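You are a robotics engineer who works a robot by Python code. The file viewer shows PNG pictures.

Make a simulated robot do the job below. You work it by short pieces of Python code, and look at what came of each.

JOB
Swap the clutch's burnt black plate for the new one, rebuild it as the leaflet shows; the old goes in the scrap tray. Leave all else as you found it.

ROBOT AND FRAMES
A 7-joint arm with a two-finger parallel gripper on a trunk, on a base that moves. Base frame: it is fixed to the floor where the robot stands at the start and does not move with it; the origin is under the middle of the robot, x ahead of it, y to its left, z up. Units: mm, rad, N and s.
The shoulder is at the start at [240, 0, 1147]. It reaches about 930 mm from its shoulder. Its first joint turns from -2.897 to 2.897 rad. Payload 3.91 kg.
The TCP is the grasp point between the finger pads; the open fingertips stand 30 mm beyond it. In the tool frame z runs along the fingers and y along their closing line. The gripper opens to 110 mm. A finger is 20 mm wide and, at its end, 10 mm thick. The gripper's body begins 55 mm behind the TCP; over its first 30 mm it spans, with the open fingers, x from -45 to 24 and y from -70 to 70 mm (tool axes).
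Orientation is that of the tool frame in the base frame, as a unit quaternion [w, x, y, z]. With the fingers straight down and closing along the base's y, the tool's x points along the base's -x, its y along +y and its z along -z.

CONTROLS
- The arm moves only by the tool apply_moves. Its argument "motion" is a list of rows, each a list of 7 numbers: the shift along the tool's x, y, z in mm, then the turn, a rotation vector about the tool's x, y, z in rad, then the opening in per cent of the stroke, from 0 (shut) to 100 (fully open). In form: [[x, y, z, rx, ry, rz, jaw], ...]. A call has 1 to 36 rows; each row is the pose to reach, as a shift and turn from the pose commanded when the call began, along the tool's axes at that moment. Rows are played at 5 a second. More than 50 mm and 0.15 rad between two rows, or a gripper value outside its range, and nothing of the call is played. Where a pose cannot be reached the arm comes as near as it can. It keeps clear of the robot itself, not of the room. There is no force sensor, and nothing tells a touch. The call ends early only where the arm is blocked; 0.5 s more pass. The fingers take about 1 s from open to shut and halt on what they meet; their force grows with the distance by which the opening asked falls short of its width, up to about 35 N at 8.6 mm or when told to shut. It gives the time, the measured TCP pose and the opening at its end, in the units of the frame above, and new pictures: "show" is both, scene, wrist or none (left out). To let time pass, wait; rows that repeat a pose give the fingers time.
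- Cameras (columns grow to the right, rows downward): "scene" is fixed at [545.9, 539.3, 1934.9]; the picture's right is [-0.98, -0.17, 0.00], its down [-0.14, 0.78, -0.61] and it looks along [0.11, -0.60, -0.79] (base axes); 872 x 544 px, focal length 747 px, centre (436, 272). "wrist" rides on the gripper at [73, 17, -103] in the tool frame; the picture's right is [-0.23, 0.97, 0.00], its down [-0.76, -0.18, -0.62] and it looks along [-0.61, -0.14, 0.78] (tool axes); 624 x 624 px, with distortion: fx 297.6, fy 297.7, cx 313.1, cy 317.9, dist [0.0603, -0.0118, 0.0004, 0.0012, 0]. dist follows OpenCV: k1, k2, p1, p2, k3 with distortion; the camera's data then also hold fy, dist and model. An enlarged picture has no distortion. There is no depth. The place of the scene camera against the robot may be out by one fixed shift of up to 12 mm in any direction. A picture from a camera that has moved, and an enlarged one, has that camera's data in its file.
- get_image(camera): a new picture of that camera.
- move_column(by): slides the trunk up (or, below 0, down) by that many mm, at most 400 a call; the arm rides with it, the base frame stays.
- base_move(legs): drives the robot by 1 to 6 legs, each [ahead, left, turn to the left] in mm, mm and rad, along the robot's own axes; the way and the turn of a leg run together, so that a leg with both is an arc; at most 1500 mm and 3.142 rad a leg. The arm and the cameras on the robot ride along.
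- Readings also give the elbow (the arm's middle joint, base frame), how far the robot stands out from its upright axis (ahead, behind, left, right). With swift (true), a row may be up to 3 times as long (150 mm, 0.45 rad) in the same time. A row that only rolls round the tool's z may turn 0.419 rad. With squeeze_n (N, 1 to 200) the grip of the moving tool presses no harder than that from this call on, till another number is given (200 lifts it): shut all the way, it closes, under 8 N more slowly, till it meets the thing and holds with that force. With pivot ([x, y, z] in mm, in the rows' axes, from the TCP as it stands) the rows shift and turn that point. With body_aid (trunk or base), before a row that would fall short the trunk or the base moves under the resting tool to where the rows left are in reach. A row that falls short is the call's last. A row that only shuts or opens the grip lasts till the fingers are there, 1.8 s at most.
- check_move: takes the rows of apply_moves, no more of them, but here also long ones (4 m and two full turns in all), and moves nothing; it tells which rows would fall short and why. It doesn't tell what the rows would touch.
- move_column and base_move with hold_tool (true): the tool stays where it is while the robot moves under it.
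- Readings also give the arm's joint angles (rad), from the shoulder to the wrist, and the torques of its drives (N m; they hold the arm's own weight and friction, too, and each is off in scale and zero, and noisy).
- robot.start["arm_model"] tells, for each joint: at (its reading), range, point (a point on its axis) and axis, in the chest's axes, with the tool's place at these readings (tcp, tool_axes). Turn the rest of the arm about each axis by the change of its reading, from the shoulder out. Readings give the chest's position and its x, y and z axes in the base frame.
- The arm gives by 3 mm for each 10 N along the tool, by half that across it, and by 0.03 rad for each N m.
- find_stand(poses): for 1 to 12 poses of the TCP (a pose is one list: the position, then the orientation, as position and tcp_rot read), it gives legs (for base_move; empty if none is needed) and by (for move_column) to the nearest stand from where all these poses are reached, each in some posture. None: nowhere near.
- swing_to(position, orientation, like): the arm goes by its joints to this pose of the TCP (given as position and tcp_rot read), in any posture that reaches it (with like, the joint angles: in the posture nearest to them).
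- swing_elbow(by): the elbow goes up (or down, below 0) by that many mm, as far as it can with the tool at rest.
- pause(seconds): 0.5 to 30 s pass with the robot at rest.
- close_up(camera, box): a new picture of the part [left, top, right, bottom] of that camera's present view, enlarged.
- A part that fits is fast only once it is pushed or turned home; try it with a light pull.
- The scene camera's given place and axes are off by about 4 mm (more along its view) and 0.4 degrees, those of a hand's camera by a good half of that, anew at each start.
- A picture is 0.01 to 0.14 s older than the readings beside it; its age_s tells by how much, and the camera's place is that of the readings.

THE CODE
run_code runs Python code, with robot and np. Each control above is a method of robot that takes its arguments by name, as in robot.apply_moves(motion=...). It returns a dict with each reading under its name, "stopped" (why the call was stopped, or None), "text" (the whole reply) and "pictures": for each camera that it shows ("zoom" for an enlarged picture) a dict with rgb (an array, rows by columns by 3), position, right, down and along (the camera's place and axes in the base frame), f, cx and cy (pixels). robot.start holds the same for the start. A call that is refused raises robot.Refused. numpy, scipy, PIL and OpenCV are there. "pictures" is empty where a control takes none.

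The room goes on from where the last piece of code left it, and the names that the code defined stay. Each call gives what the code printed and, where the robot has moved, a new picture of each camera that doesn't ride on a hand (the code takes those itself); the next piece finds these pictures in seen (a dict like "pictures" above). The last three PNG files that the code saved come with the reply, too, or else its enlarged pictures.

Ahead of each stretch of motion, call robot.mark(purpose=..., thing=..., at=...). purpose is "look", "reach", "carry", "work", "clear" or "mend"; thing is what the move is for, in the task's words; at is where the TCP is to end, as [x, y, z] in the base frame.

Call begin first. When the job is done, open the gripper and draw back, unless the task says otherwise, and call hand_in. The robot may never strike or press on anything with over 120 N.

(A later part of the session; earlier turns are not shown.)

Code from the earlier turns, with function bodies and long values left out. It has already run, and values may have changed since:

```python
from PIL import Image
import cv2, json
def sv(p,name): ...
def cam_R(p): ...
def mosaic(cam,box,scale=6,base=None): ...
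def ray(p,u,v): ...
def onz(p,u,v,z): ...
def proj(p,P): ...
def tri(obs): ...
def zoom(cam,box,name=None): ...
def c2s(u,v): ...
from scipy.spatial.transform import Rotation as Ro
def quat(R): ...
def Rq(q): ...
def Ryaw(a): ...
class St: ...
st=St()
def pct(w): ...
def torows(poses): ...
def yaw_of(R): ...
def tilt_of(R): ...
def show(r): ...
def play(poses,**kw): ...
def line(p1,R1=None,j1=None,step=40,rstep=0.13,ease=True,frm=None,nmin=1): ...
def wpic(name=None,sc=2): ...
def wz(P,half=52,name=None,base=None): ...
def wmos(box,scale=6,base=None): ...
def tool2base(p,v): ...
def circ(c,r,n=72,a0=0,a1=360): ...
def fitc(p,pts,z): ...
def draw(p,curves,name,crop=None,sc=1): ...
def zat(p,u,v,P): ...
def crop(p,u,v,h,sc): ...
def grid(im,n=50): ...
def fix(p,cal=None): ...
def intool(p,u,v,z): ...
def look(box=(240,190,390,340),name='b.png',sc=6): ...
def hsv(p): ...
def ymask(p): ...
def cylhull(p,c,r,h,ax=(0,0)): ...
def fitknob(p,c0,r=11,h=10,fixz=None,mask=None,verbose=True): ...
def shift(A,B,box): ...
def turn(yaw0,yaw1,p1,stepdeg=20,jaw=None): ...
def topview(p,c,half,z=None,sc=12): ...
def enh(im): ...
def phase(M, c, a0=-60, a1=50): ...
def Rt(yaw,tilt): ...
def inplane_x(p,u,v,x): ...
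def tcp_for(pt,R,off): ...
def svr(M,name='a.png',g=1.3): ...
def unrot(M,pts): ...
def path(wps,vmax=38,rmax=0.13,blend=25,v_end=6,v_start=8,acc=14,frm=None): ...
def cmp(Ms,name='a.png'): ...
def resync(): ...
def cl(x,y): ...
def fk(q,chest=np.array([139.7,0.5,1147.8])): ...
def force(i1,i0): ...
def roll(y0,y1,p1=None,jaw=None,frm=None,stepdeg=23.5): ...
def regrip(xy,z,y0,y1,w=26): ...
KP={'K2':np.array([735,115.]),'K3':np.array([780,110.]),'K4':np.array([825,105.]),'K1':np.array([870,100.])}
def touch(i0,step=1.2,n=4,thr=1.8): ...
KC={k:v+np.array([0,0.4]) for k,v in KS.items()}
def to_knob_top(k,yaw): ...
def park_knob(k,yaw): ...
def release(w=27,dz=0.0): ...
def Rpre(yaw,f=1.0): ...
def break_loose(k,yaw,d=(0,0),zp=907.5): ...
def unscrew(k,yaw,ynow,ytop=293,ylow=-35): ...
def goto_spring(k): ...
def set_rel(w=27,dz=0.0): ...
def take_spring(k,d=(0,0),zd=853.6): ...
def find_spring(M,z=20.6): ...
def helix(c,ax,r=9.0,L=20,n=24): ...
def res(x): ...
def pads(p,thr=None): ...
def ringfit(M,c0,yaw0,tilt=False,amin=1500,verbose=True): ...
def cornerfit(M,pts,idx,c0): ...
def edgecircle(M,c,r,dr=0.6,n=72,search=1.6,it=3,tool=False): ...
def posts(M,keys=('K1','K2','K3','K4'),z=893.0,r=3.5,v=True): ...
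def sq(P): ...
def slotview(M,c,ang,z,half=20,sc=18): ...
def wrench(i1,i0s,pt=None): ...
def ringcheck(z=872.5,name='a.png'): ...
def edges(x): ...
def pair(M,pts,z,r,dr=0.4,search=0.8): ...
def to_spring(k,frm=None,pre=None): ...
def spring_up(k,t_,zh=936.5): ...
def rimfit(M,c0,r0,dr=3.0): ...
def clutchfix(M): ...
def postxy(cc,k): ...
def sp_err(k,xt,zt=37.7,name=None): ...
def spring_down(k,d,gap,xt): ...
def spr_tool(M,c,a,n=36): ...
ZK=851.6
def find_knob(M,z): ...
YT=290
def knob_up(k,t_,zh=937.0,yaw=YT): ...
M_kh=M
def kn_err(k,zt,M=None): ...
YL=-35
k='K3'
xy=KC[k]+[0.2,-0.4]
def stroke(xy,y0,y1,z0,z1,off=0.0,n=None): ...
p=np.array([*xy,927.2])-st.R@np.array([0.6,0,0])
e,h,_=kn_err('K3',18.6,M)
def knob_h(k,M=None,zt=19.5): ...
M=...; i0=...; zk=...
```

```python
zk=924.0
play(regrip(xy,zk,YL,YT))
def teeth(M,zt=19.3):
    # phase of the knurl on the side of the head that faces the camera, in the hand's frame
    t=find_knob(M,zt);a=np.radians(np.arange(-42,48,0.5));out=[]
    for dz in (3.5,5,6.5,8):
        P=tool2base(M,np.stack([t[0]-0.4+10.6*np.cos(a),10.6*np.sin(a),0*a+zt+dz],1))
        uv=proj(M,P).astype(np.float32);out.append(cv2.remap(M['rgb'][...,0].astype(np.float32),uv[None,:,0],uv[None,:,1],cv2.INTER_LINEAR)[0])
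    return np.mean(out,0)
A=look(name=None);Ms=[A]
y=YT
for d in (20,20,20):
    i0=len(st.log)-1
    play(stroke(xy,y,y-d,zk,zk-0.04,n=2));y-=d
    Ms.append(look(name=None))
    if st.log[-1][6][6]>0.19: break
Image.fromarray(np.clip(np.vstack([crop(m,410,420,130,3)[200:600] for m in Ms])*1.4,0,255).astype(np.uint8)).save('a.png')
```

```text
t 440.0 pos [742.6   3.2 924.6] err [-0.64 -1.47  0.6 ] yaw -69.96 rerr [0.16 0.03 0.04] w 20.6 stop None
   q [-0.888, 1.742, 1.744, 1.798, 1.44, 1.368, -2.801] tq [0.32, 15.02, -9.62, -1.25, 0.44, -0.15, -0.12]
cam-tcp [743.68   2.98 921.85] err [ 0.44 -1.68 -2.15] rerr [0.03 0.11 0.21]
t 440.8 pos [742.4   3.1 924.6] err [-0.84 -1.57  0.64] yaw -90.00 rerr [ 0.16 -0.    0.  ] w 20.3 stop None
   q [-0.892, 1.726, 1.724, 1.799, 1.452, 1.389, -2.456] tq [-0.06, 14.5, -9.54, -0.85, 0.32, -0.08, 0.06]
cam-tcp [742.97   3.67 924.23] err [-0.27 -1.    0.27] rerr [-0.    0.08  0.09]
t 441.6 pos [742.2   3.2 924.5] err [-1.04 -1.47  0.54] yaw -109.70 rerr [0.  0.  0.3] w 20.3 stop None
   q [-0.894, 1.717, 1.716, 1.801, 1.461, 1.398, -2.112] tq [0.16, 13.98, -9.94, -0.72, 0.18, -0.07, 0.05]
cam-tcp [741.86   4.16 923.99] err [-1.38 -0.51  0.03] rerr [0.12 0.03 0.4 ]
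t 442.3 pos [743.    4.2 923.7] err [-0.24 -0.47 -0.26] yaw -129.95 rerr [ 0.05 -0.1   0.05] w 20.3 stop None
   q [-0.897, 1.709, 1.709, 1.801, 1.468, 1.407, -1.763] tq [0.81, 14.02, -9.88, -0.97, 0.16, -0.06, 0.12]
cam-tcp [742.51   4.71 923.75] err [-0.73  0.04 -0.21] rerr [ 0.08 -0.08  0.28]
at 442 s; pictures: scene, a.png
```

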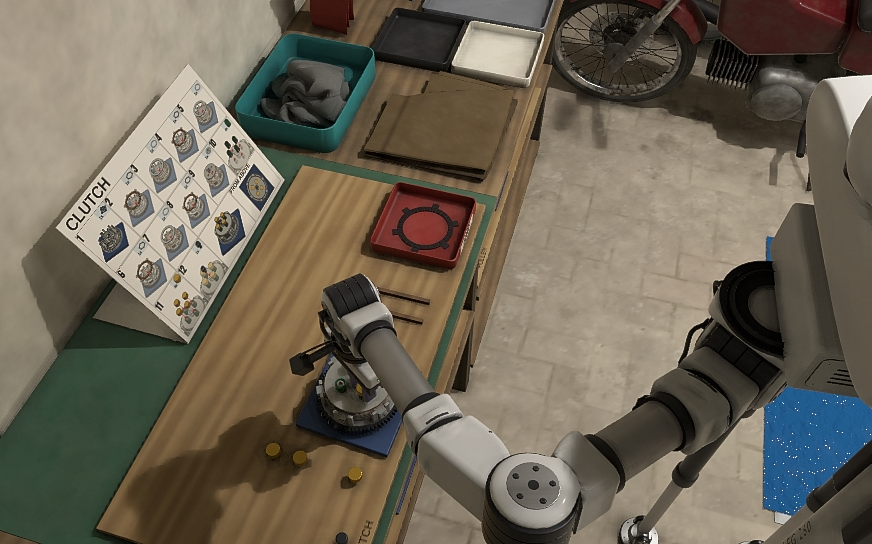

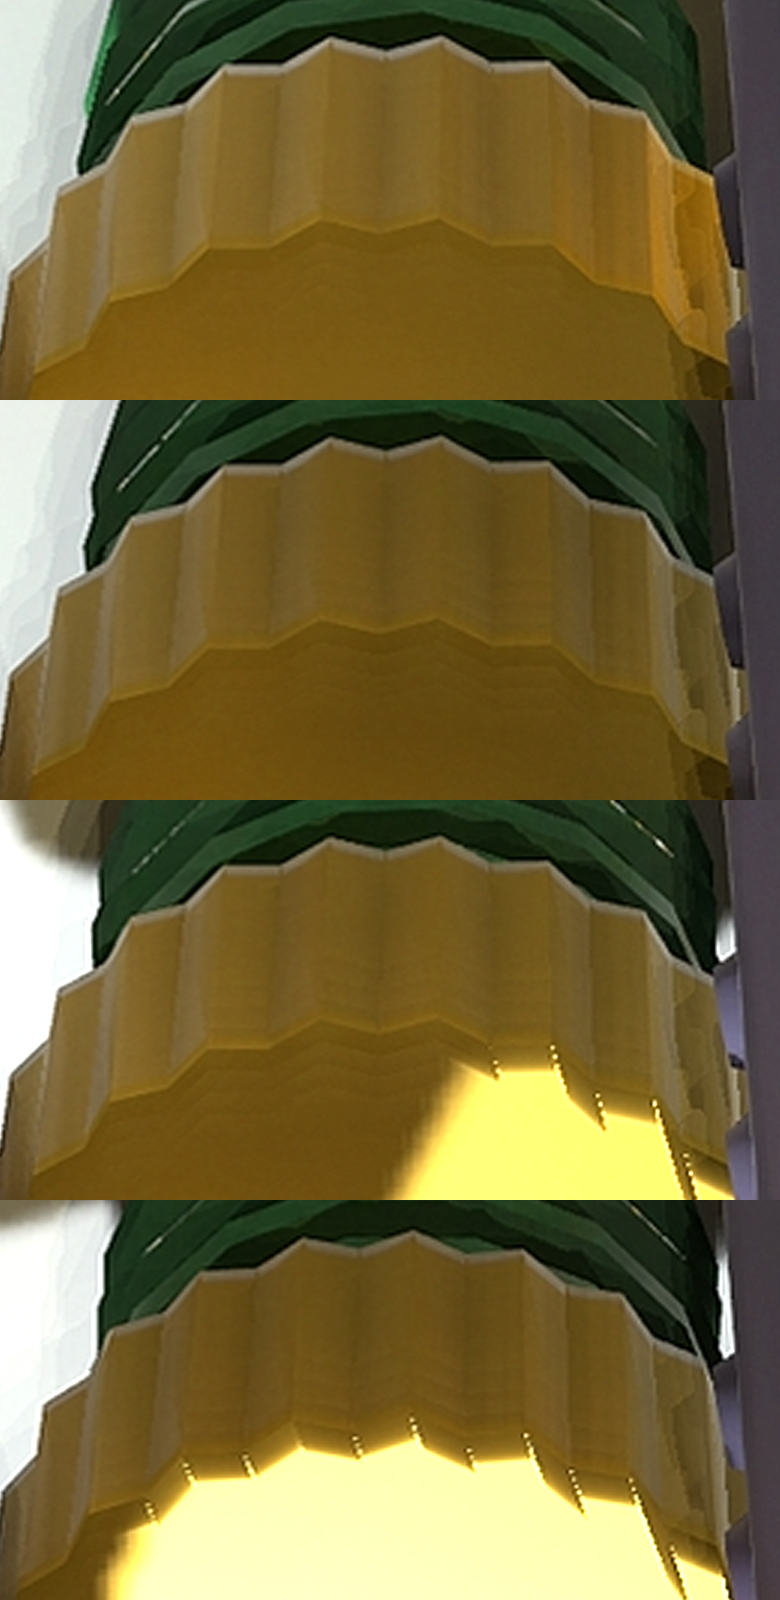

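```python
def to_top(k,y,xy,zk):
    p=np.array([*xy,zk]);R=Ryaw(y);c=KC[k]
    ps=[(p,R,pct(26)),(np.array([*c,zk+7]),R,pct(26)),(np.array([*c,939.]),R,pct(26)),(np.array([*c,939.]),R,pct(3)),(np.array([*c,936.]),R,pct(3))]
    play(ps)
def press(k,y,zp=908.5):
    c=KC[k];i0=len(st.log)-1
    ps=[(np.array([c[0],c[1],934.]),st.R,st.jaw)]
    ps+=line([c[0]-0.8,c[1]+1.8,zp],Rpre(y),step=5,ease=False,frm=ps[-1])
    play(ps);print(force(-1,i0));return i0
robot.mark(purpose='work',thing='knob of the clutch',at=[*map(float,KC['K3']),935])
to_top('K3',y,xy,zk)
i0=press('K3',y)
A=look(name='b.png');Ms=[A]
print('tilt',np.degrees(Ro.from_matrix(A['R']@Ryaw(y).T).as_rotvec()).round(2))
for s in range(2):
    play([(st.p.copy(),Rpre(y-a),st.jaw) for a in ((2.5,6,11) if s==0 else (3.5,7.5,11))]);y-=11
    Ms.append(look(name=None))
Image.fromarray(np.clip(np.vstack([crop(m,410,340,130,3)[200:600] for m in Ms])*1.4,0,255).astype(np.uint8)).save('a.png')
```

```text
t 445.3 pos [742.7   6.1 935.6] err [-0.34  1.03 -0.4 ] yaw -130.20 rerr [ 0.05 -0.1  -0.2 ] w 2.6 stop None
   q [-0.901, 1.724, 1.691, 1.799, 1.449, 1.421, -1.747] tq [0.89, 14.13, -9.19, -0.77, 0.04, -0.07, -0.03]
t 446.9 pos [742.6   6.  935.5] err [ 0.36 -0.87 27.  ] yaw -130.31 rerr [-0.22 -1.06 -0.31] w 2.4 stop None
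   q [-0.895, 1.717, 1.696, 1.791, 1.456, 1.415, -1.745] tq [0.06, -3.84, 13.66, 2.23, 0.28, -0.23, 0.0]
(array([  1.1,   0.2, -58.8]), array([-0.73,  0.62,  0.22,  0.63,  0.03, -0.07,  0.03]))
cam-tcp [742.38   5.19 936.39] err [ 0.14 -1.68 27.89] rerr [-0.21 -0.95 -0.23]
tilt [-0.01 -0.4  -0.23]
t 447.9 pos [742.7   5.8 935.4] err [ 0.46 -1.07 26.9 ] yaw -140.96 rerr [-0.12 -1.13  0.04] w 2.4 stop None
   q [-0.897, 1.716, 1.693, 1.791, 1.459, 1.417, -1.56] tq [0.7, -3.41, 14.57, 1.56, 0.21, 0.14, 0.1]
cam-tcp [743.04   6.27 934.54] err [ 0.8  -0.6  26.04] rerr [-0.17 -1.1   0.17]
t 448.8 pos [743.    5.6 935.4] err [ 0.76 -1.27 26.9 ] yaw -151.62 rerr [-0.17 -1.13  0.38] w 2.4 stop None
   q [-0.895, 1.712, 1.691, 1.789, 1.461, 1.422, -1.374] tq [0.28, -2.79, 13.0, 1.96, 0.16, 0.24, 0.15]
cam-tcp [742.5    5.3  935.31] err [ 0.26 -1.57 26.81] rerr [-0.08 -0.99  0.45]
at 449 s; pictures: scene, b.png, a.png
```

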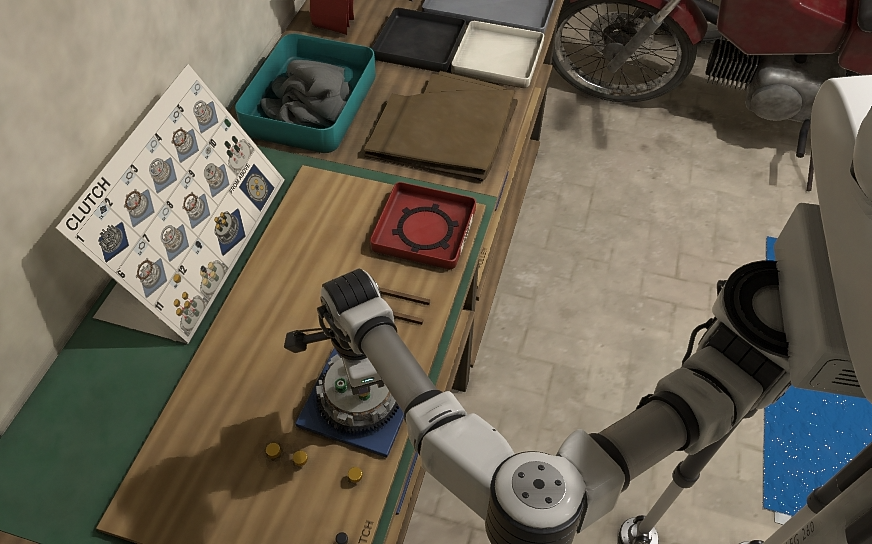

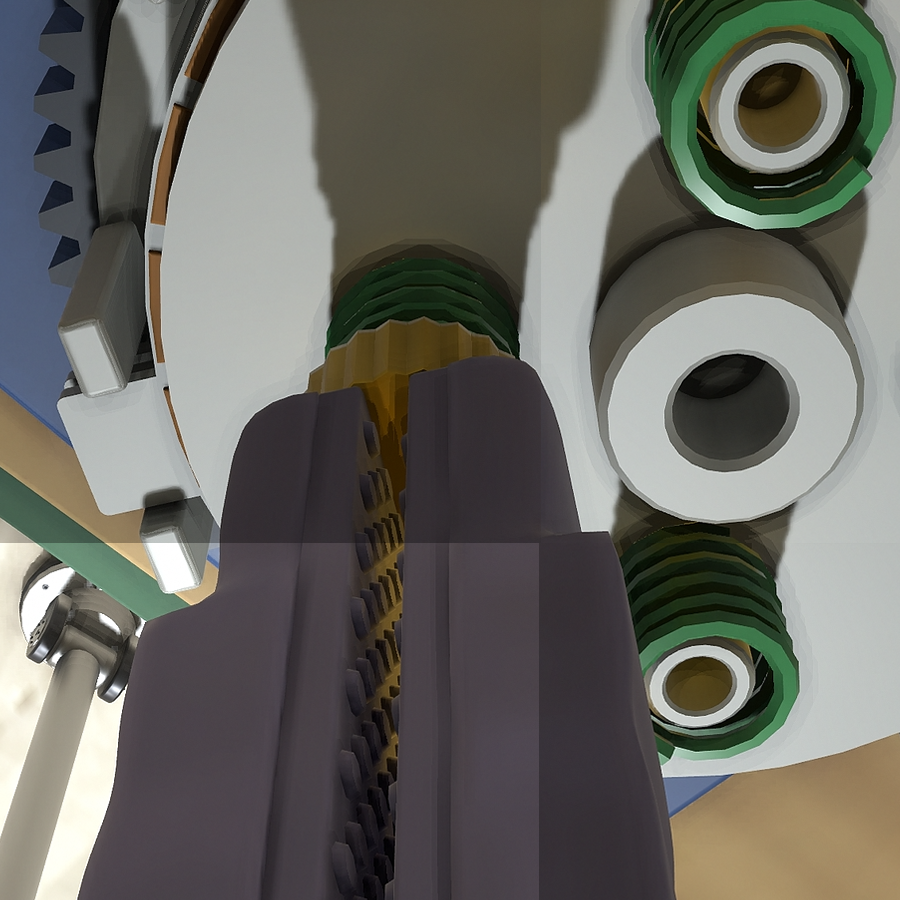

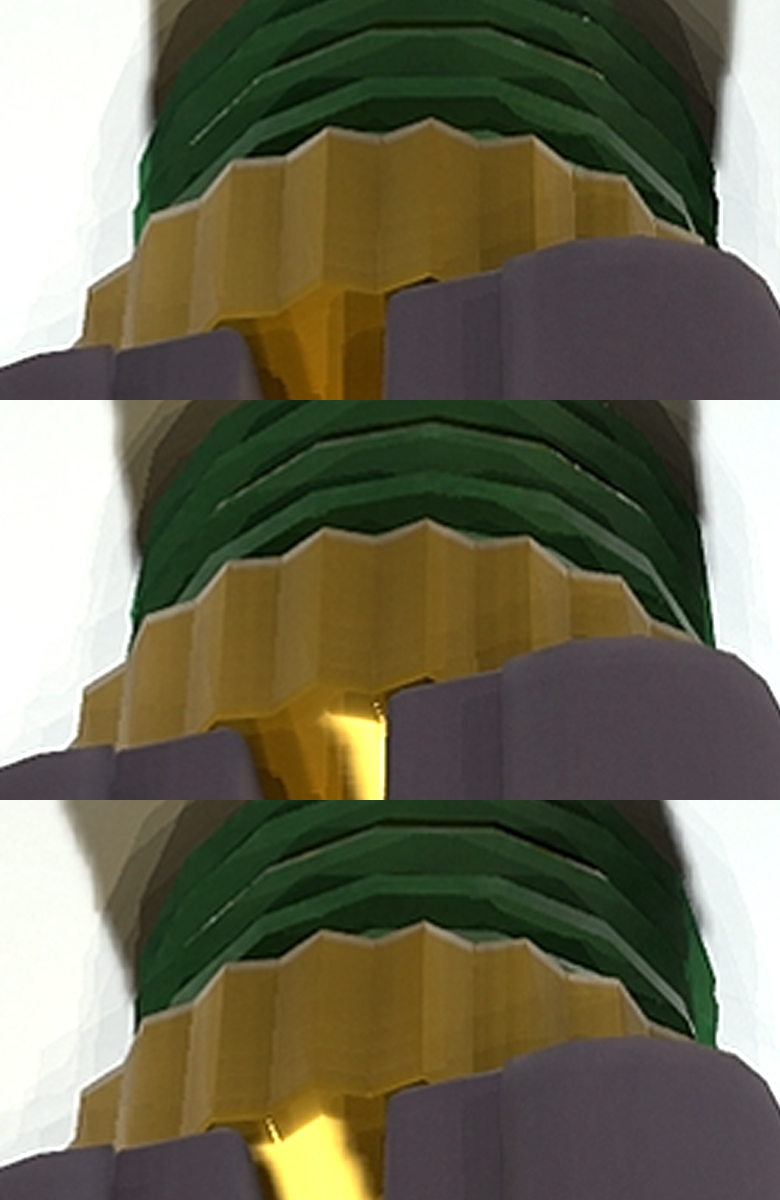

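```python
def tphase(M):
    # x of the tooth tips along the head's lower edge (pressed pose), as a phase in degrees
    m=cv2.morphologyEx(ymask(M),cv2.MORPH_OPEN,np.ones((3,3),np.uint8))[300:380,365:480]
    prof=m.argmax(0).astype(float);x=np.arange(len(prof));prof-=np.polyval(np.polyfit(x,prof,2),x)
    z=(prof*np.hanning(len(x))*np.exp(2j*np.pi*x/34.0)).sum();return np.degrees(np.angle(z))/24
print([round(tphase(m),1) for m in Ms])
ph=tphase(Ms[-1])
for s in range(6):
    play([(st.p.copy(),Rpre(y-a),st.jaw) for a in (3.5,7.5,11)]);y-=11
    Ms.append(look(name=None));p2=tphase(Ms[-1]);slip=(ph-p2+2)%15-2;ph=p2
    print('slip',round(slip,1))
    if slip>6: break
Image.fromarray(np.clip(np.vstack([crop(m,410,340,130,3)[240:500] for m in Ms[2:]])*1.4,0,255).astype(np.uint8)).save('a.png')
```

```text
[np.float64(5.0), np.float64(4.1), np.float64(3.1)]
t 449.7 pos [742.7   4.8 934.6] err [ 0.46 -2.07 26.1 ] yaw -162.51 rerr [-0.36 -1.04  0.49] w 2.4 stop None
   q [-0.895, 1.707, 1.688, 1.787, 1.463, 1.426, -1.182] tq [0.38, -3.61, 14.01, 2.1, 0.23, 0.22, 0.17]
cam-tcp [743.77   3.96 935.12] err [ 1.53 -2.91 26.62] rerr [-0.32 -0.93  0.49]
slip 0.0
t 450.5 pos [742.8   4.6 934.6] err [ 0.56 -2.27 26.1 ] yaw -173.46 rerr [-0.29 -0.9   0.54] w 2.4 stop None
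   q [-0.895, 1.703, 1.684, 1.787, 1.464, 1.429, -0.99] tq [0.58, -3.6, 13.71, 1.76, 0.27, 0.21, 0.2]
cam-tcp [742.9    4.7  935.45] err [ 0.67 -2.17 26.95] rerr [-0.29 -0.89  0.59]
slip 2.5
t 451.5 pos [742.8   4.3 934.5] err [ 0.56 -2.57 26.  ] yaw 175.53 rerr [-0.34 -1.12  0.53] w 2.4 stop None
   q [-0.897, 1.702, 1.682, 1.789, 1.468, 1.431, -0.801] tq [0.39, -3.85, 14.06, 2.7, -0.24, 0.56, 0.22]
cam-tcp [742.69   4.78 935.71] err [ 0.45 -2.09 27.21] rerr [-0.3  -1.08  0.61]
slip -0.2
t 452.4 pos [744.    3.7 935.5] err [ 1.76 -3.17 27.  ] yaw 164.60 rerr [-0.37 -0.99  0.6 ] w 2.4 stop None
   q [-0.897, 1.689, 1.67, 1.787, 1.475, 1.443, -0.609] tq [0.43, -2.77, 12.73, 1.29, 0.12, 0.34, 0.22]
cam-tcp [744.3    5.12 934.9 ] err [ 2.06 -1.75 26.4 ] rerr [-0.38 -0.98  0.6 ]
slip 1.8
t 453.3 pos [743.9   3.5 935.5] err [ 1.66 -3.37 27.  ] yaw 153.29 rerr [-0.53 -0.94  0.29] w 2.4 stop None
   q [-0.899, 1.686, 1.667, 1.789, 1.475, 1.445, -0.41] tq [-0.28, -2.49, 13.4, 1.09, 0.36, 0.73, 0.17]
cam-tcp [742.87   4.51 935.51] err [ 0.63 -2.36 27.01] rerr [-0.56 -0.84  0.24]
slip 0.3
t 454.2 pos [743.6   3.2 935.5] err [ 1.36 -3.67 27.  ] yaw 142.33 rerr [-0.42 -0.84  0.33] w 2.4 stop None
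   q [-0.899, 1.684, 1.665, 1.789, 1.478, 1.449, -0.222] tq [-0.27, -2.61, 13.45, 1.13, 0.27, 0.76, 0.21]
cam-tcp [743.61   3.59 934.56] err [ 1.37 -3.27 26.06] rerr [-0.52 -0.81  0.35]
slip 13.0
at 454 s; pictures: scene, a.png
```

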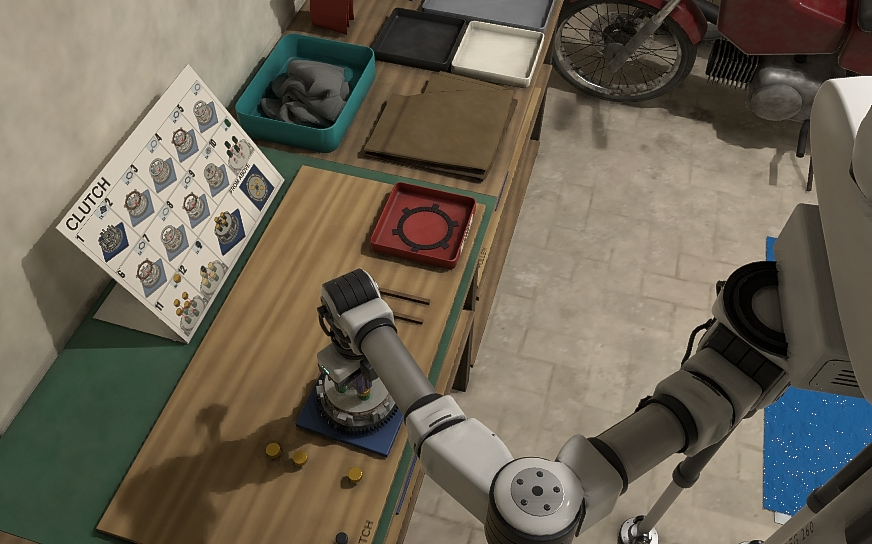

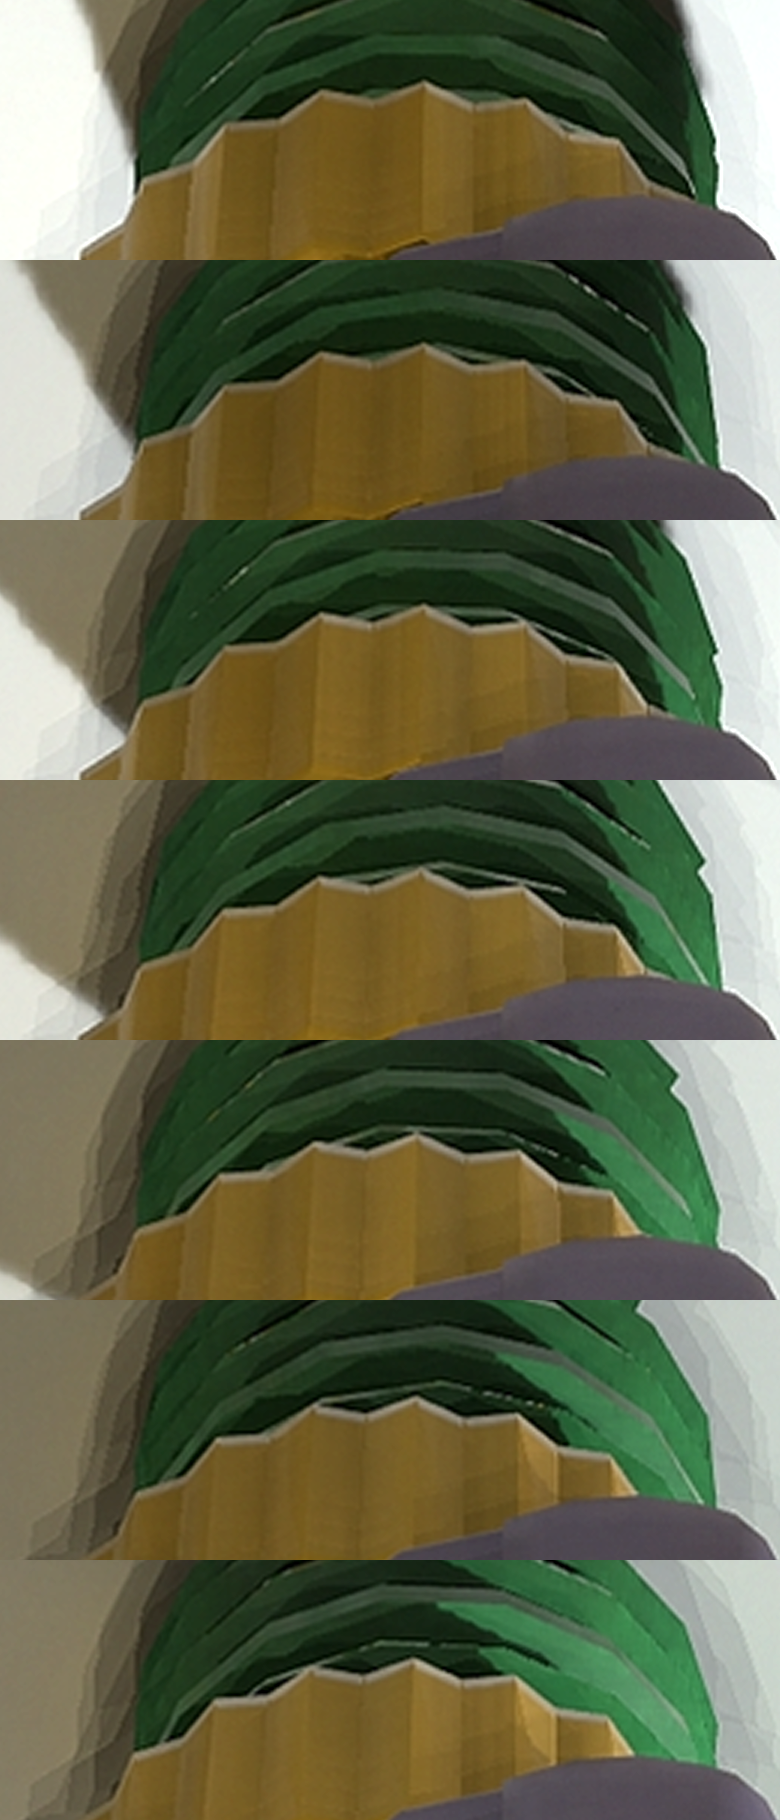

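```python
def tprof(M):
    im=cv2.GaussianBlur(M['rgb'].astype(np.float32),(0,0),0.8)[300:375,360:485]
    s=(im[...,0]-im[...,1]*0.95)/(im.mean(2)+10)
    i=(s>0.03).argmax(0).astype(float)
    x=np.arange(len(i));return i-np.polyval(np.polyfit(x,i,2),x)
def tslip(A,B):
    a,b=tprof(A),tprof(B);best=[]
    for d in range(-4,30):   # B shifted left by d px
        aa,bb=(a[d:],b[:len(b)-d]) if d>=0 else (a[:d],b[-d:])
        best.append(np.corrcoef(aa,bb)[0,1])
    return (int(np.argmax(best))-4)*15/34.0,round(max(best),2)
print([tslip(a,b) for a,b in zip(Ms[:-1],Ms[1:])])
n0=len(Ms)-1
for s in range(6):
    play([(st.p.copy(),Rpre(y-a),st.jaw) for a in (3.5,7.5,11)]);y-=11
    Ms.append(look(name=None));slip,q_=tslip(Ms[-2],Ms[-1])
    print('slip',round(slip,1),q_)
    if slip>4 or st.log[-1][6][6]>0.45: break
Image.fromarray(np.clip(np.vstack([crop(m,410,340,130,3)[240:500] for m in Ms[n0:]])*1.4,0,255).astype(np.uint8)).save('a.png')
```

```text
[(0.4411764705882353, np.float64(0.97)), (0.4411764705882353, np.float64(0.96)), (0.4411764705882353, np.float64(0.96)), (-0.4411764705882353, np.float64(0.96)), (0.4411764705882353, np.float64(0.96)), (0.0, np.float64(0.96)), (0.4411764705882353, np.float64(0.96)), (0.8823529411764706, np.float64(0.92))]
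t 455.3 pos [742.7   3.7 935.4] err [ 0.46 -3.17 26.9 ] yaw 131.33 rerr [-0.6  -0.87  0.33] w 2.4 stop None
   q [-0.901, 1.682, 1.663, 1.791, 1.48, 1.449, -0.03] tq [-2.11, -3.16, 14.68, 1.09, 0.37, 1.17, 0.23]
cam-tcp [743.84   4.5  934.78] err [ 1.6  -2.37 26.28] rerr [-0.58 -1.    0.29]
slip 0.9 0.95
t 456.1 pos [742.3   3.5 935.4] err [ 0.06 -3.37 26.9 ] yaw 120.51 rerr [-0.53 -0.89  0.51] w 2.4 stop None
   q [-0.901, 1.681, 1.662, 1.792, 1.484, 1.452, 0.154] tq [-0.97, -3.22, 14.37, 1.46, 0.41, 0.57, 0.28]
cam-tcp [742.59   4.19 936.67] err [ 0.35 -2.68 28.17] rerr [-0.54 -1.11  0.6 ]
slip 0.4 0.94
t 457.1 pos [743.3   3.4 933.8] err [ 1.06 -3.47 25.3 ] yaw 109.63 rerr [-0.33 -0.74  0.63] w 2.4 stop None
   q [-0.899, 1.679, 1.662, 1.791, 1.484, 1.457, 0.346] tq [-1.14, -2.1, 13.13, 0.7, 0.93, 0.28, 0.31]
cam-tcp [743.09   2.61 935.31] err [ 0.85 -4.26 26.81] rerr [-0.39 -0.84  0.55]
slip 0.4 0.95
t 458.1 pos [742.9   3.4 933.7] err [ 0.66 -3.47 25.2 ] yaw 98.60 rerr [-0.16 -1.04  0.6 ] w 2.4 stop None
   q [-0.897, 1.677, 1.662, 1.794, 1.489, 1.457, 0.532] tq [0.63, -2.35, 13.63, 0.6, 0.54, -0.07, 0.29]
cam-tcp [741.52   2.97 934.65] err [-0.72 -3.9  26.15] rerr [-0.2  -1.02  0.65]
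slip -0.4 0.94
t 459.0 pos [742.9   2.9 933.8] err [ 0.66 -3.97 25.3 ] yaw 87.57 rerr [-0.37 -0.87  0.57] w 2.8 stop None
   q [-0.901, 1.676, 1.658, 1.794, 1.487, 1.459, 0.728] tq [-2.53, -1.56, 13.84, 0.44, 1.15, 0.81, 0.48]
cam-tcp [742.82   2.25 934.68] err [ 0.58 -4.62 26.18] rerr [-0.41 -0.95  0.64]
slip 7.5 0.88
at 459 s; pictures: scene, a.png
```

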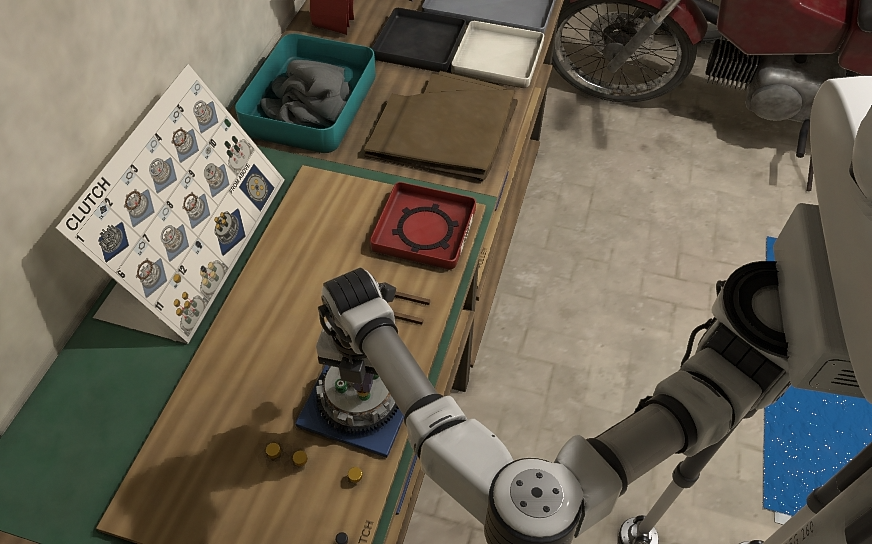

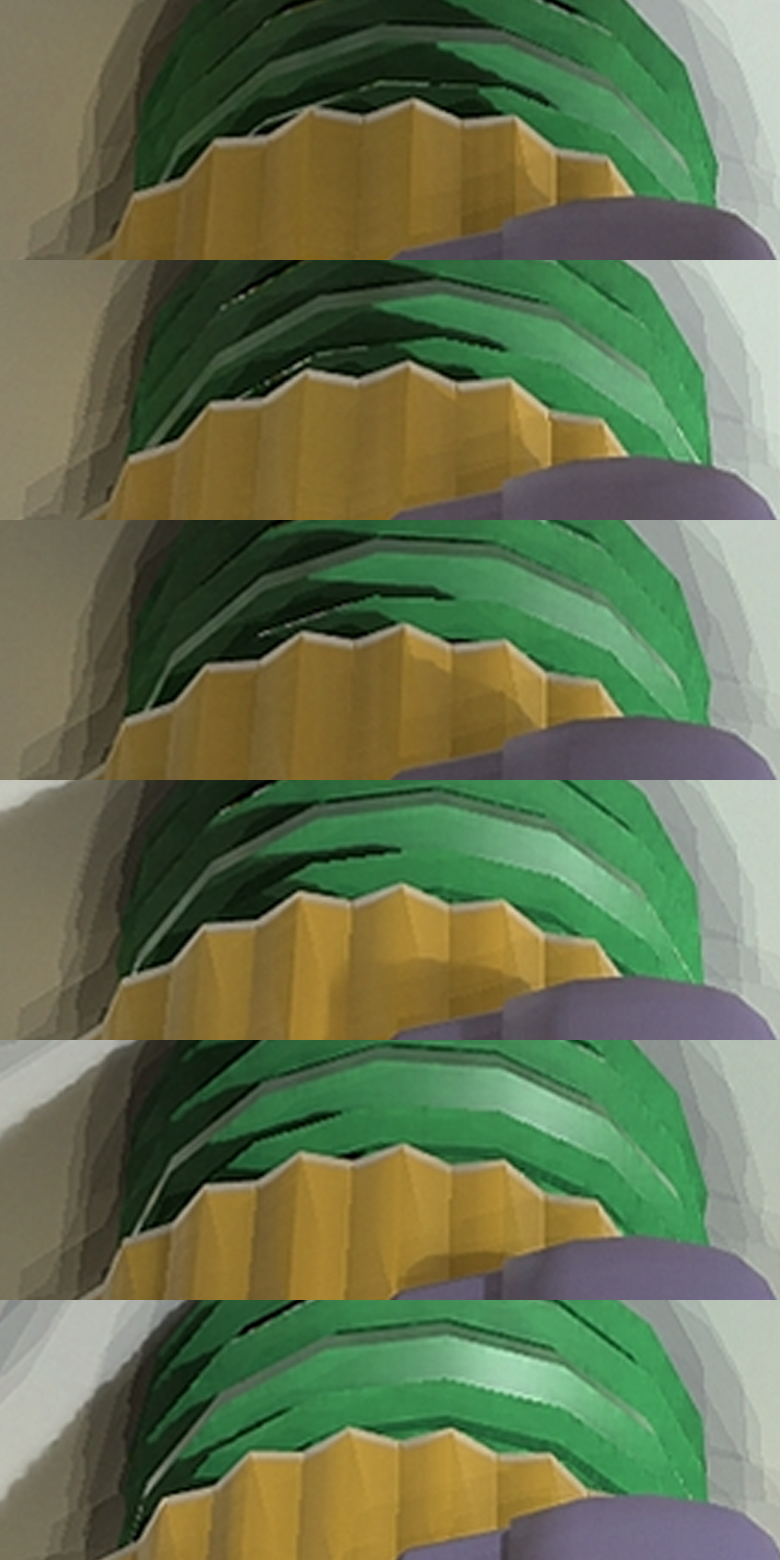

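```python
def off_and_next(k,y,k2,ypick=200):
    c=KC[k];t=KP[k2]
    robot.mark(purpose='clear',thing='knob of the clutch',at=[*map(float,c),945])
    p0=st.p.copy();cur=np.array(st.last['position'])
    e=np.array([cur[0]+0.3,cur[1]+0.8,937.5])
    ps=line(e,Ryaw(y+0.8),step=8,ease=False)
    play(ps)
    robot.mark(purpose='reach',thing='knob of the clutch',at=[*map(float,t),ZK])
    y0=y+0.8;nrot=int(np.ceil(abs(ypick-y0)/8.4))
    for vm in np.arange(44,5,-0.5):
        q_=path([([e[0],e[1],955],),([t[0]*0.75+e[0]*0.25,t[1]*0.75+e[1]*0.25,942],None,pct(29)),([*t,900],),([*t,ZK],)],vmax=vm,blend=18,acc=12,v_start=min(9,vm),v_end=4)
        if len(q_)>=nrot+2: break
    n=len(q_);ps=[(a[0],Ryaw(y0+(ypick-y0)*min(1,(i+1)/(n-2))),a[2]) for i,a in enumerate(q_)]
    play(ps)
    M=look();return find_knob(M,18.6)
t_=off_and_next('K3',y,'K1')
```

```text
t 460.8 pos [742.9   3.4 936.2] err [-0.3 -0.3 -1.3] yaw 87.57 rerr [ 0.08 -0.08 -0.23] w 2.7 stop None
   q [-0.902, 1.686, 1.655, 1.801, 1.48, 1.464, 0.724] tq [0.88, 14.09, -9.28, -0.43, 0.08, -0.08, -0.07]
t 465.0 pos [869.2  97.4 850. ] err [-1.1 -0.9 -1.6] yaw -160.30 rerr [-0.23 -0.04 -0.3 ] w 29.5 stop None
   q [-0.721, 1.557, 1.794, 1.15, 1.487, 1.358, -0.764] tq [0.19, 19.22, -8.39, -0.45, -0.02, 0.06, -0.07]
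cam-tcp [868.77  98.93 851.03] err [-1.53  0.63 -0.57] rerr [-0.3  -0.01 -0.29]
knob px 401.5 553.5 w 285 tool [ 0.96 -0.58 18.6 ]
at 465 s; pictures: scene, b.png
```

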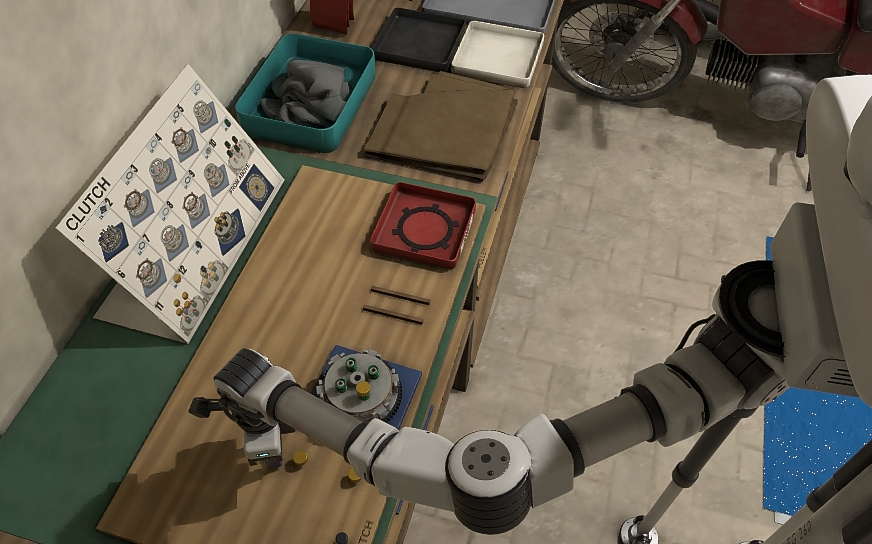

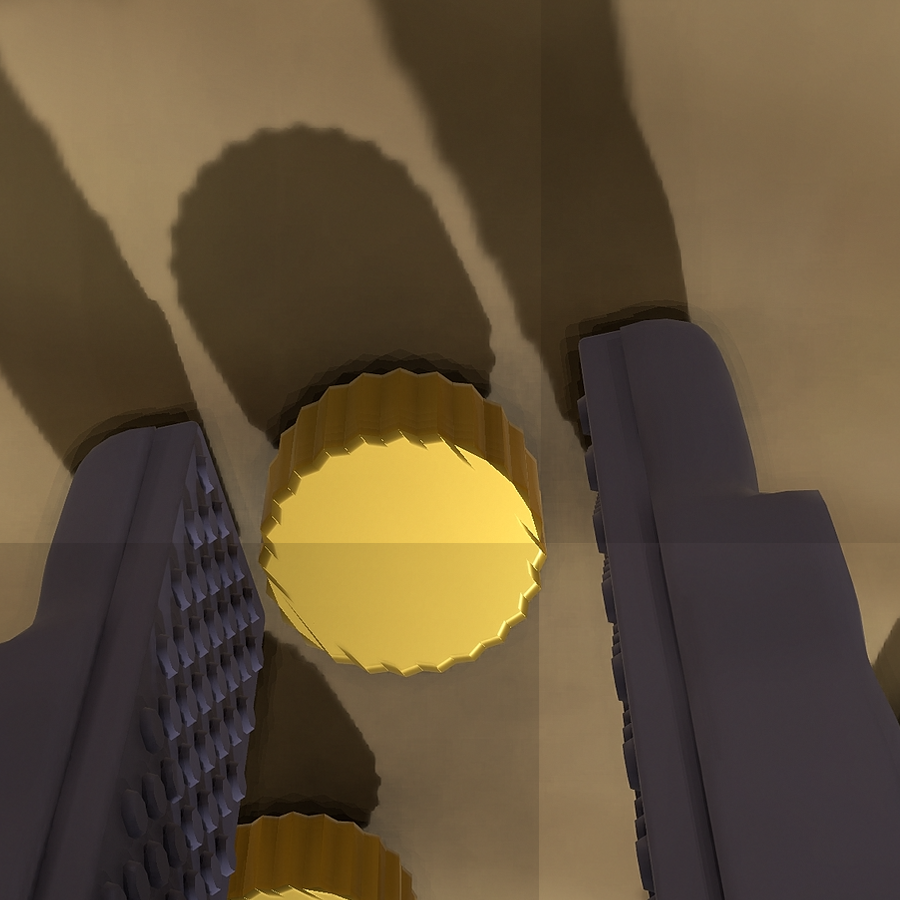

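```python
def kn_err(k,zt=18.6,M=None):
    M=M or look(box=(215,140,415,365),sc=6,name=None)
    cc=clutchfix(M);t=find_knob(M,zt)
    top=tool2base(M,[t[0]-1.1,0,zt]);e=top[:2]-postxy(cc,k)-[-0.1,-0.2]
    print('knob-post',e.round(2),'top over plate',round(top[2]-cc[2],2));return e,top[2]-cc[2],M,t
k='K1'
knob_up(k,t_-[0.8,0,0])
e,h,M,t0=kn_err(k);sv(M,'a.png')
```

```text
t 465.8 pos [869.7  97.7 850. ] err [-0.6 -0.6 -1.6] yaw -159.83 rerr [-0.34 -0.06  0.17] w 20.6 stop None
   q [-0.719, 1.557, 1.794, 1.147, 1.487, 1.36, -0.771] tq [0.54, 19.5, -8.22, -0.66, 0.02, 0.01, -0.03]
t 468.8 pos [774.6 -42.9 935.9] err [-0.96 -1.83 -1.1 ] yaw -70.05 rerr [-0.19  0.13 -0.05] w 20.6 stop None
   q [-0.73, 1.798, 1.775, 1.665, 1.356, 1.349, -2.806] tq [0.02, 14.88, -8.88, -1.31, 0.13, -0.03, -0.03]
cam-tcp [775.48 -43.54 935.78] err [-0.08 -2.47 -1.22] rerr [-0.14  0.03  0.09]
plate centre [759.36 -19.28 873.81] n 71
knob px 552.0 857.5 w 266 tool [ 0.6  -0.63 18.6 ]
knob-post [ 0.22 -1.7 ] top over plate 43.37
at 469 s; pictures: scene, a.png
```

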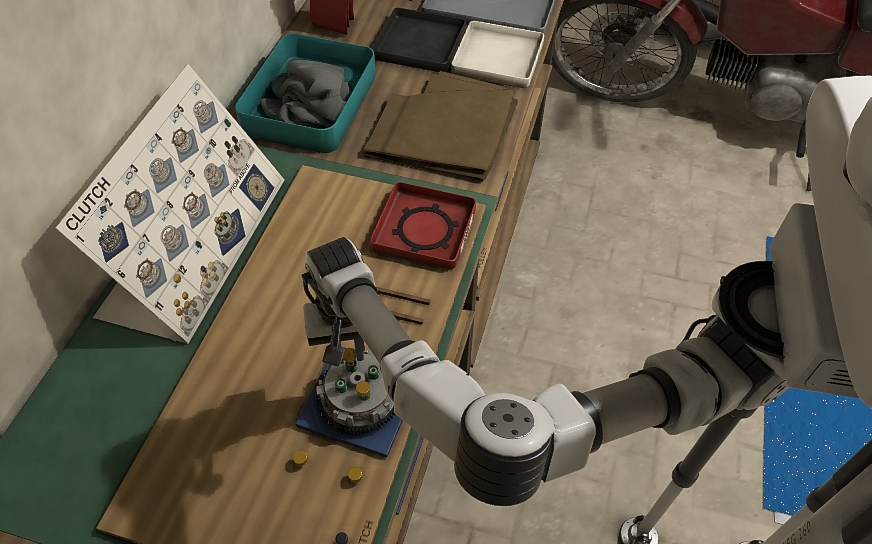

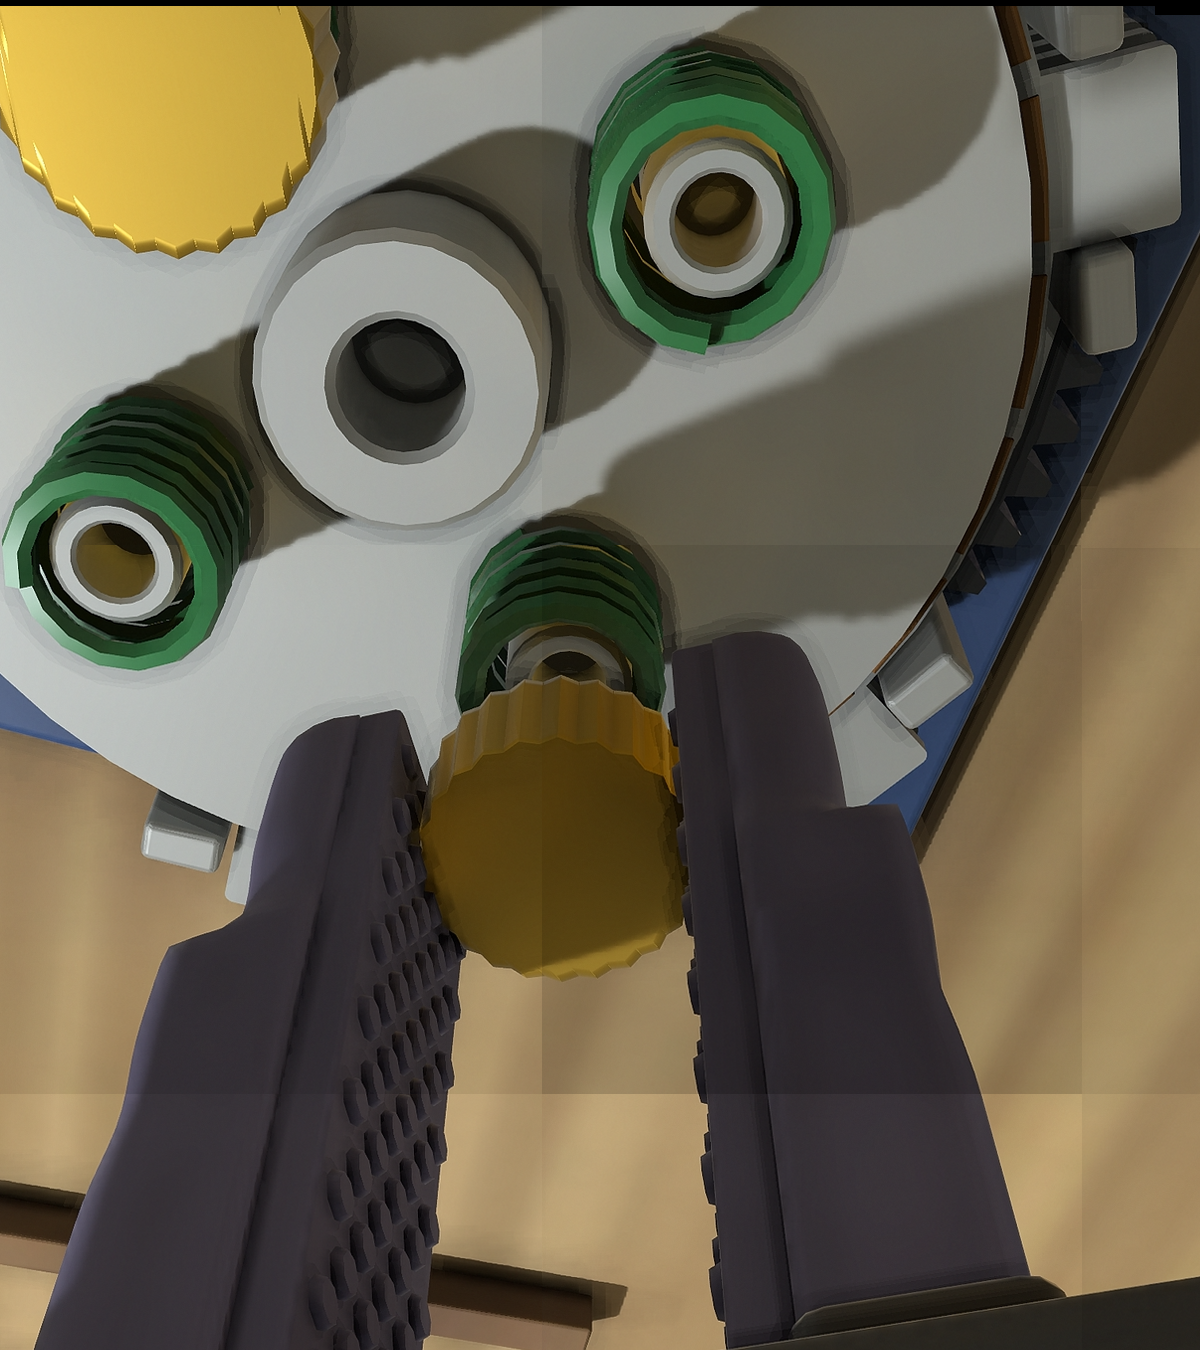

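```python
def knob_in(k,e):
    xy=st.p[:2]-e*0.6
    i0=len(st.log)-1
    play([(np.array([*xy,z]),st.R,0) for z in (935,932.6,930.4,928.4)])
    F=force(-1,i0)[0];print(F)
    e,h,M,t=kn_err(k);sv(M,'a.png');return xy,F,h,e,t
xy,F,h,e,t1=knob_in(k,e)
```

```text
t 469.8 pos [775.6 -41.8 928.5] err [ 0.17 -1.76  0.1 ] yaw -70.05 rerr [-0.19  0.13 -0.05] w 20.6 stop None
   q [-0.731, 1.787, 1.787, 1.665, 1.368, 1.339, -2.805] tq [0.72, 15.25, -9.02, -1.29, 0.09, -0.05, -0.06]
[-0.1 -0.3  0.6]
cam-tcp [774.78 -41.52 928.08] err [-0.65 -1.48 -0.32] rerr [-0.07  0.1   0.03]
plate centre [758.69 -18.86 874.49] n 75
knob px 552.5 857.5 w 265 tool [ 0.59 -0.59 18.6 ]
knob-post [ 0.17 -0.1 ] top over plate 34.99
at 470 s; pictures: scene, a.png
```

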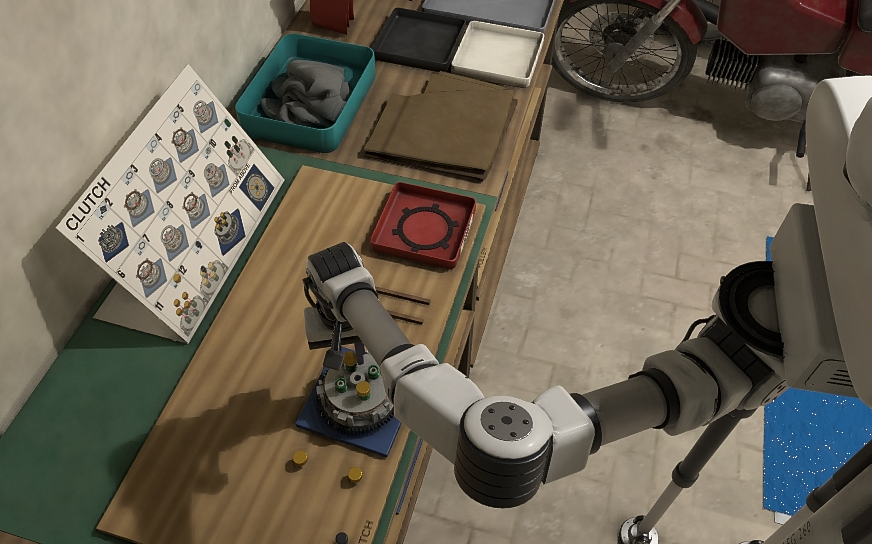

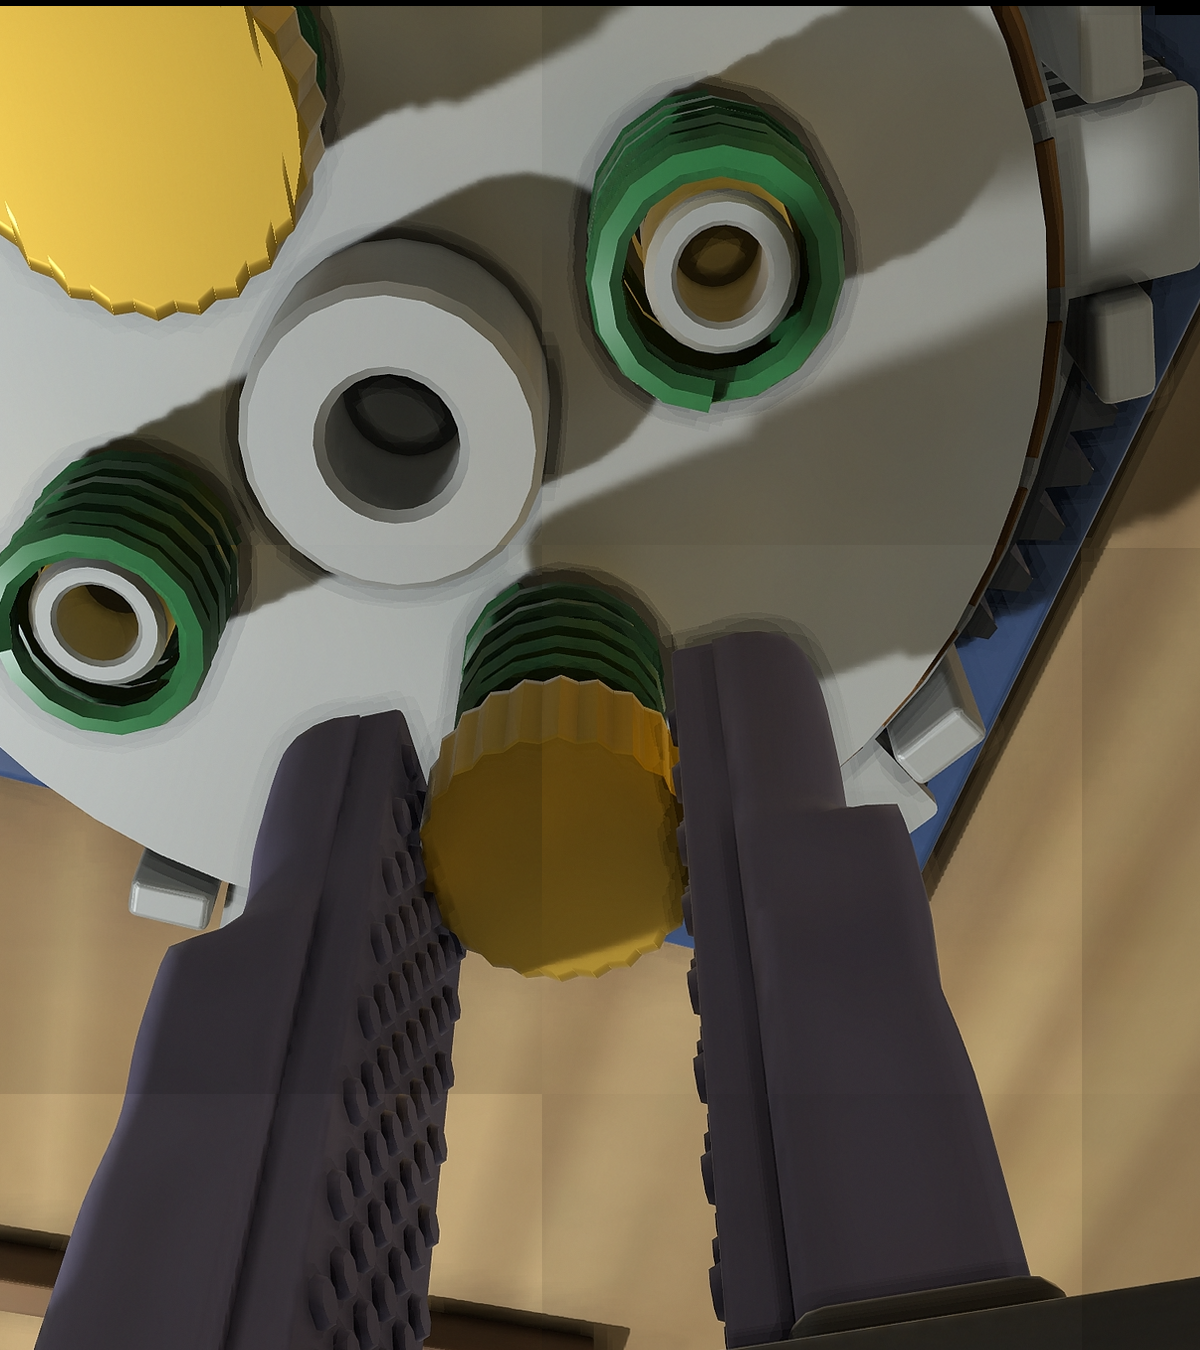

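```python
i0=len(st.log)-1
z0=st.p[2]-(h-33.2)-1.0
robot.mark(purpose='work',thing='knob of the clutch',at=[*map(float,KC[k]),924])
xy=KC[k]+[0,0.3]
play([(np.array([*(0.5*(xy+st.p[:2])),z0+1.2]),st.R,0),(np.array([*xy,z0]),st.R,0)])
print(force(-1,i0));e,h,M,t=kn_err(k)
play(stroke(xy,YT,YL,z0,z0-0.5))
print(force(-1,i0))
h1,M=knob_h(k);sv(M,'a.png')
```

```text
t 470.4 pos [775.1 -41.2 926.5] err [-0.46 -0.43  0.89] yaw -70.05 rerr [-0.19  0.13 -0.05] w 20.6 stop None
   q [-0.73, 1.785, 1.789, 1.663, 1.37, 1.337, -2.805] tq [1.03, 14.26, -8.04, -1.44, -0.05, 0.09, 0.0]
(array([-0.6,  0.1, -2.1]), array([ 0.35, -0.13,  0.06, -0.49, -0.05,  0.02,  0.06]))
cam-tcp [775.12 -42.25 927.08] err [-0.45 -1.48  1.47] rerr [-0.14  0.02  0.03]
plate centre [758.8  -19.79 875.13] n 66
knob px 553.5 856.5 w 263 tool [ 0.66 -0.5  18.6 ]
knob-post [0.4  0.14] top over plate 33.36
t 473.9 pos [774.7 -40.2 925.5] err [-0.86  0.57  0.39] yaw -35.28 rerr [-0.22  0.07 -0.28] w 20.6 stop None
   q [-0.754, 1.63, 1.644, 1.663, 1.518, 1.491, 2.852] tq [0.89, 14.7, -8.8, 0.41, -0.18, -0.1, -0.02]
(array([-1.2, -1.1, -0.7]), array([-0.48,  0.1 , -0.02,  1.05,  0.12, -0.02,  0.04]))
cam-tcp [775.41 -41.91 925.08] err [-0.15 -1.14 -0.04] rerr [-0.24 -0.04 -0.3 ]
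plate centre [759.37 -19.59 873.85] n 64
K1 top over plate 31.46 tool z 19.77
at 474 s; pictures: scene, a.png
```

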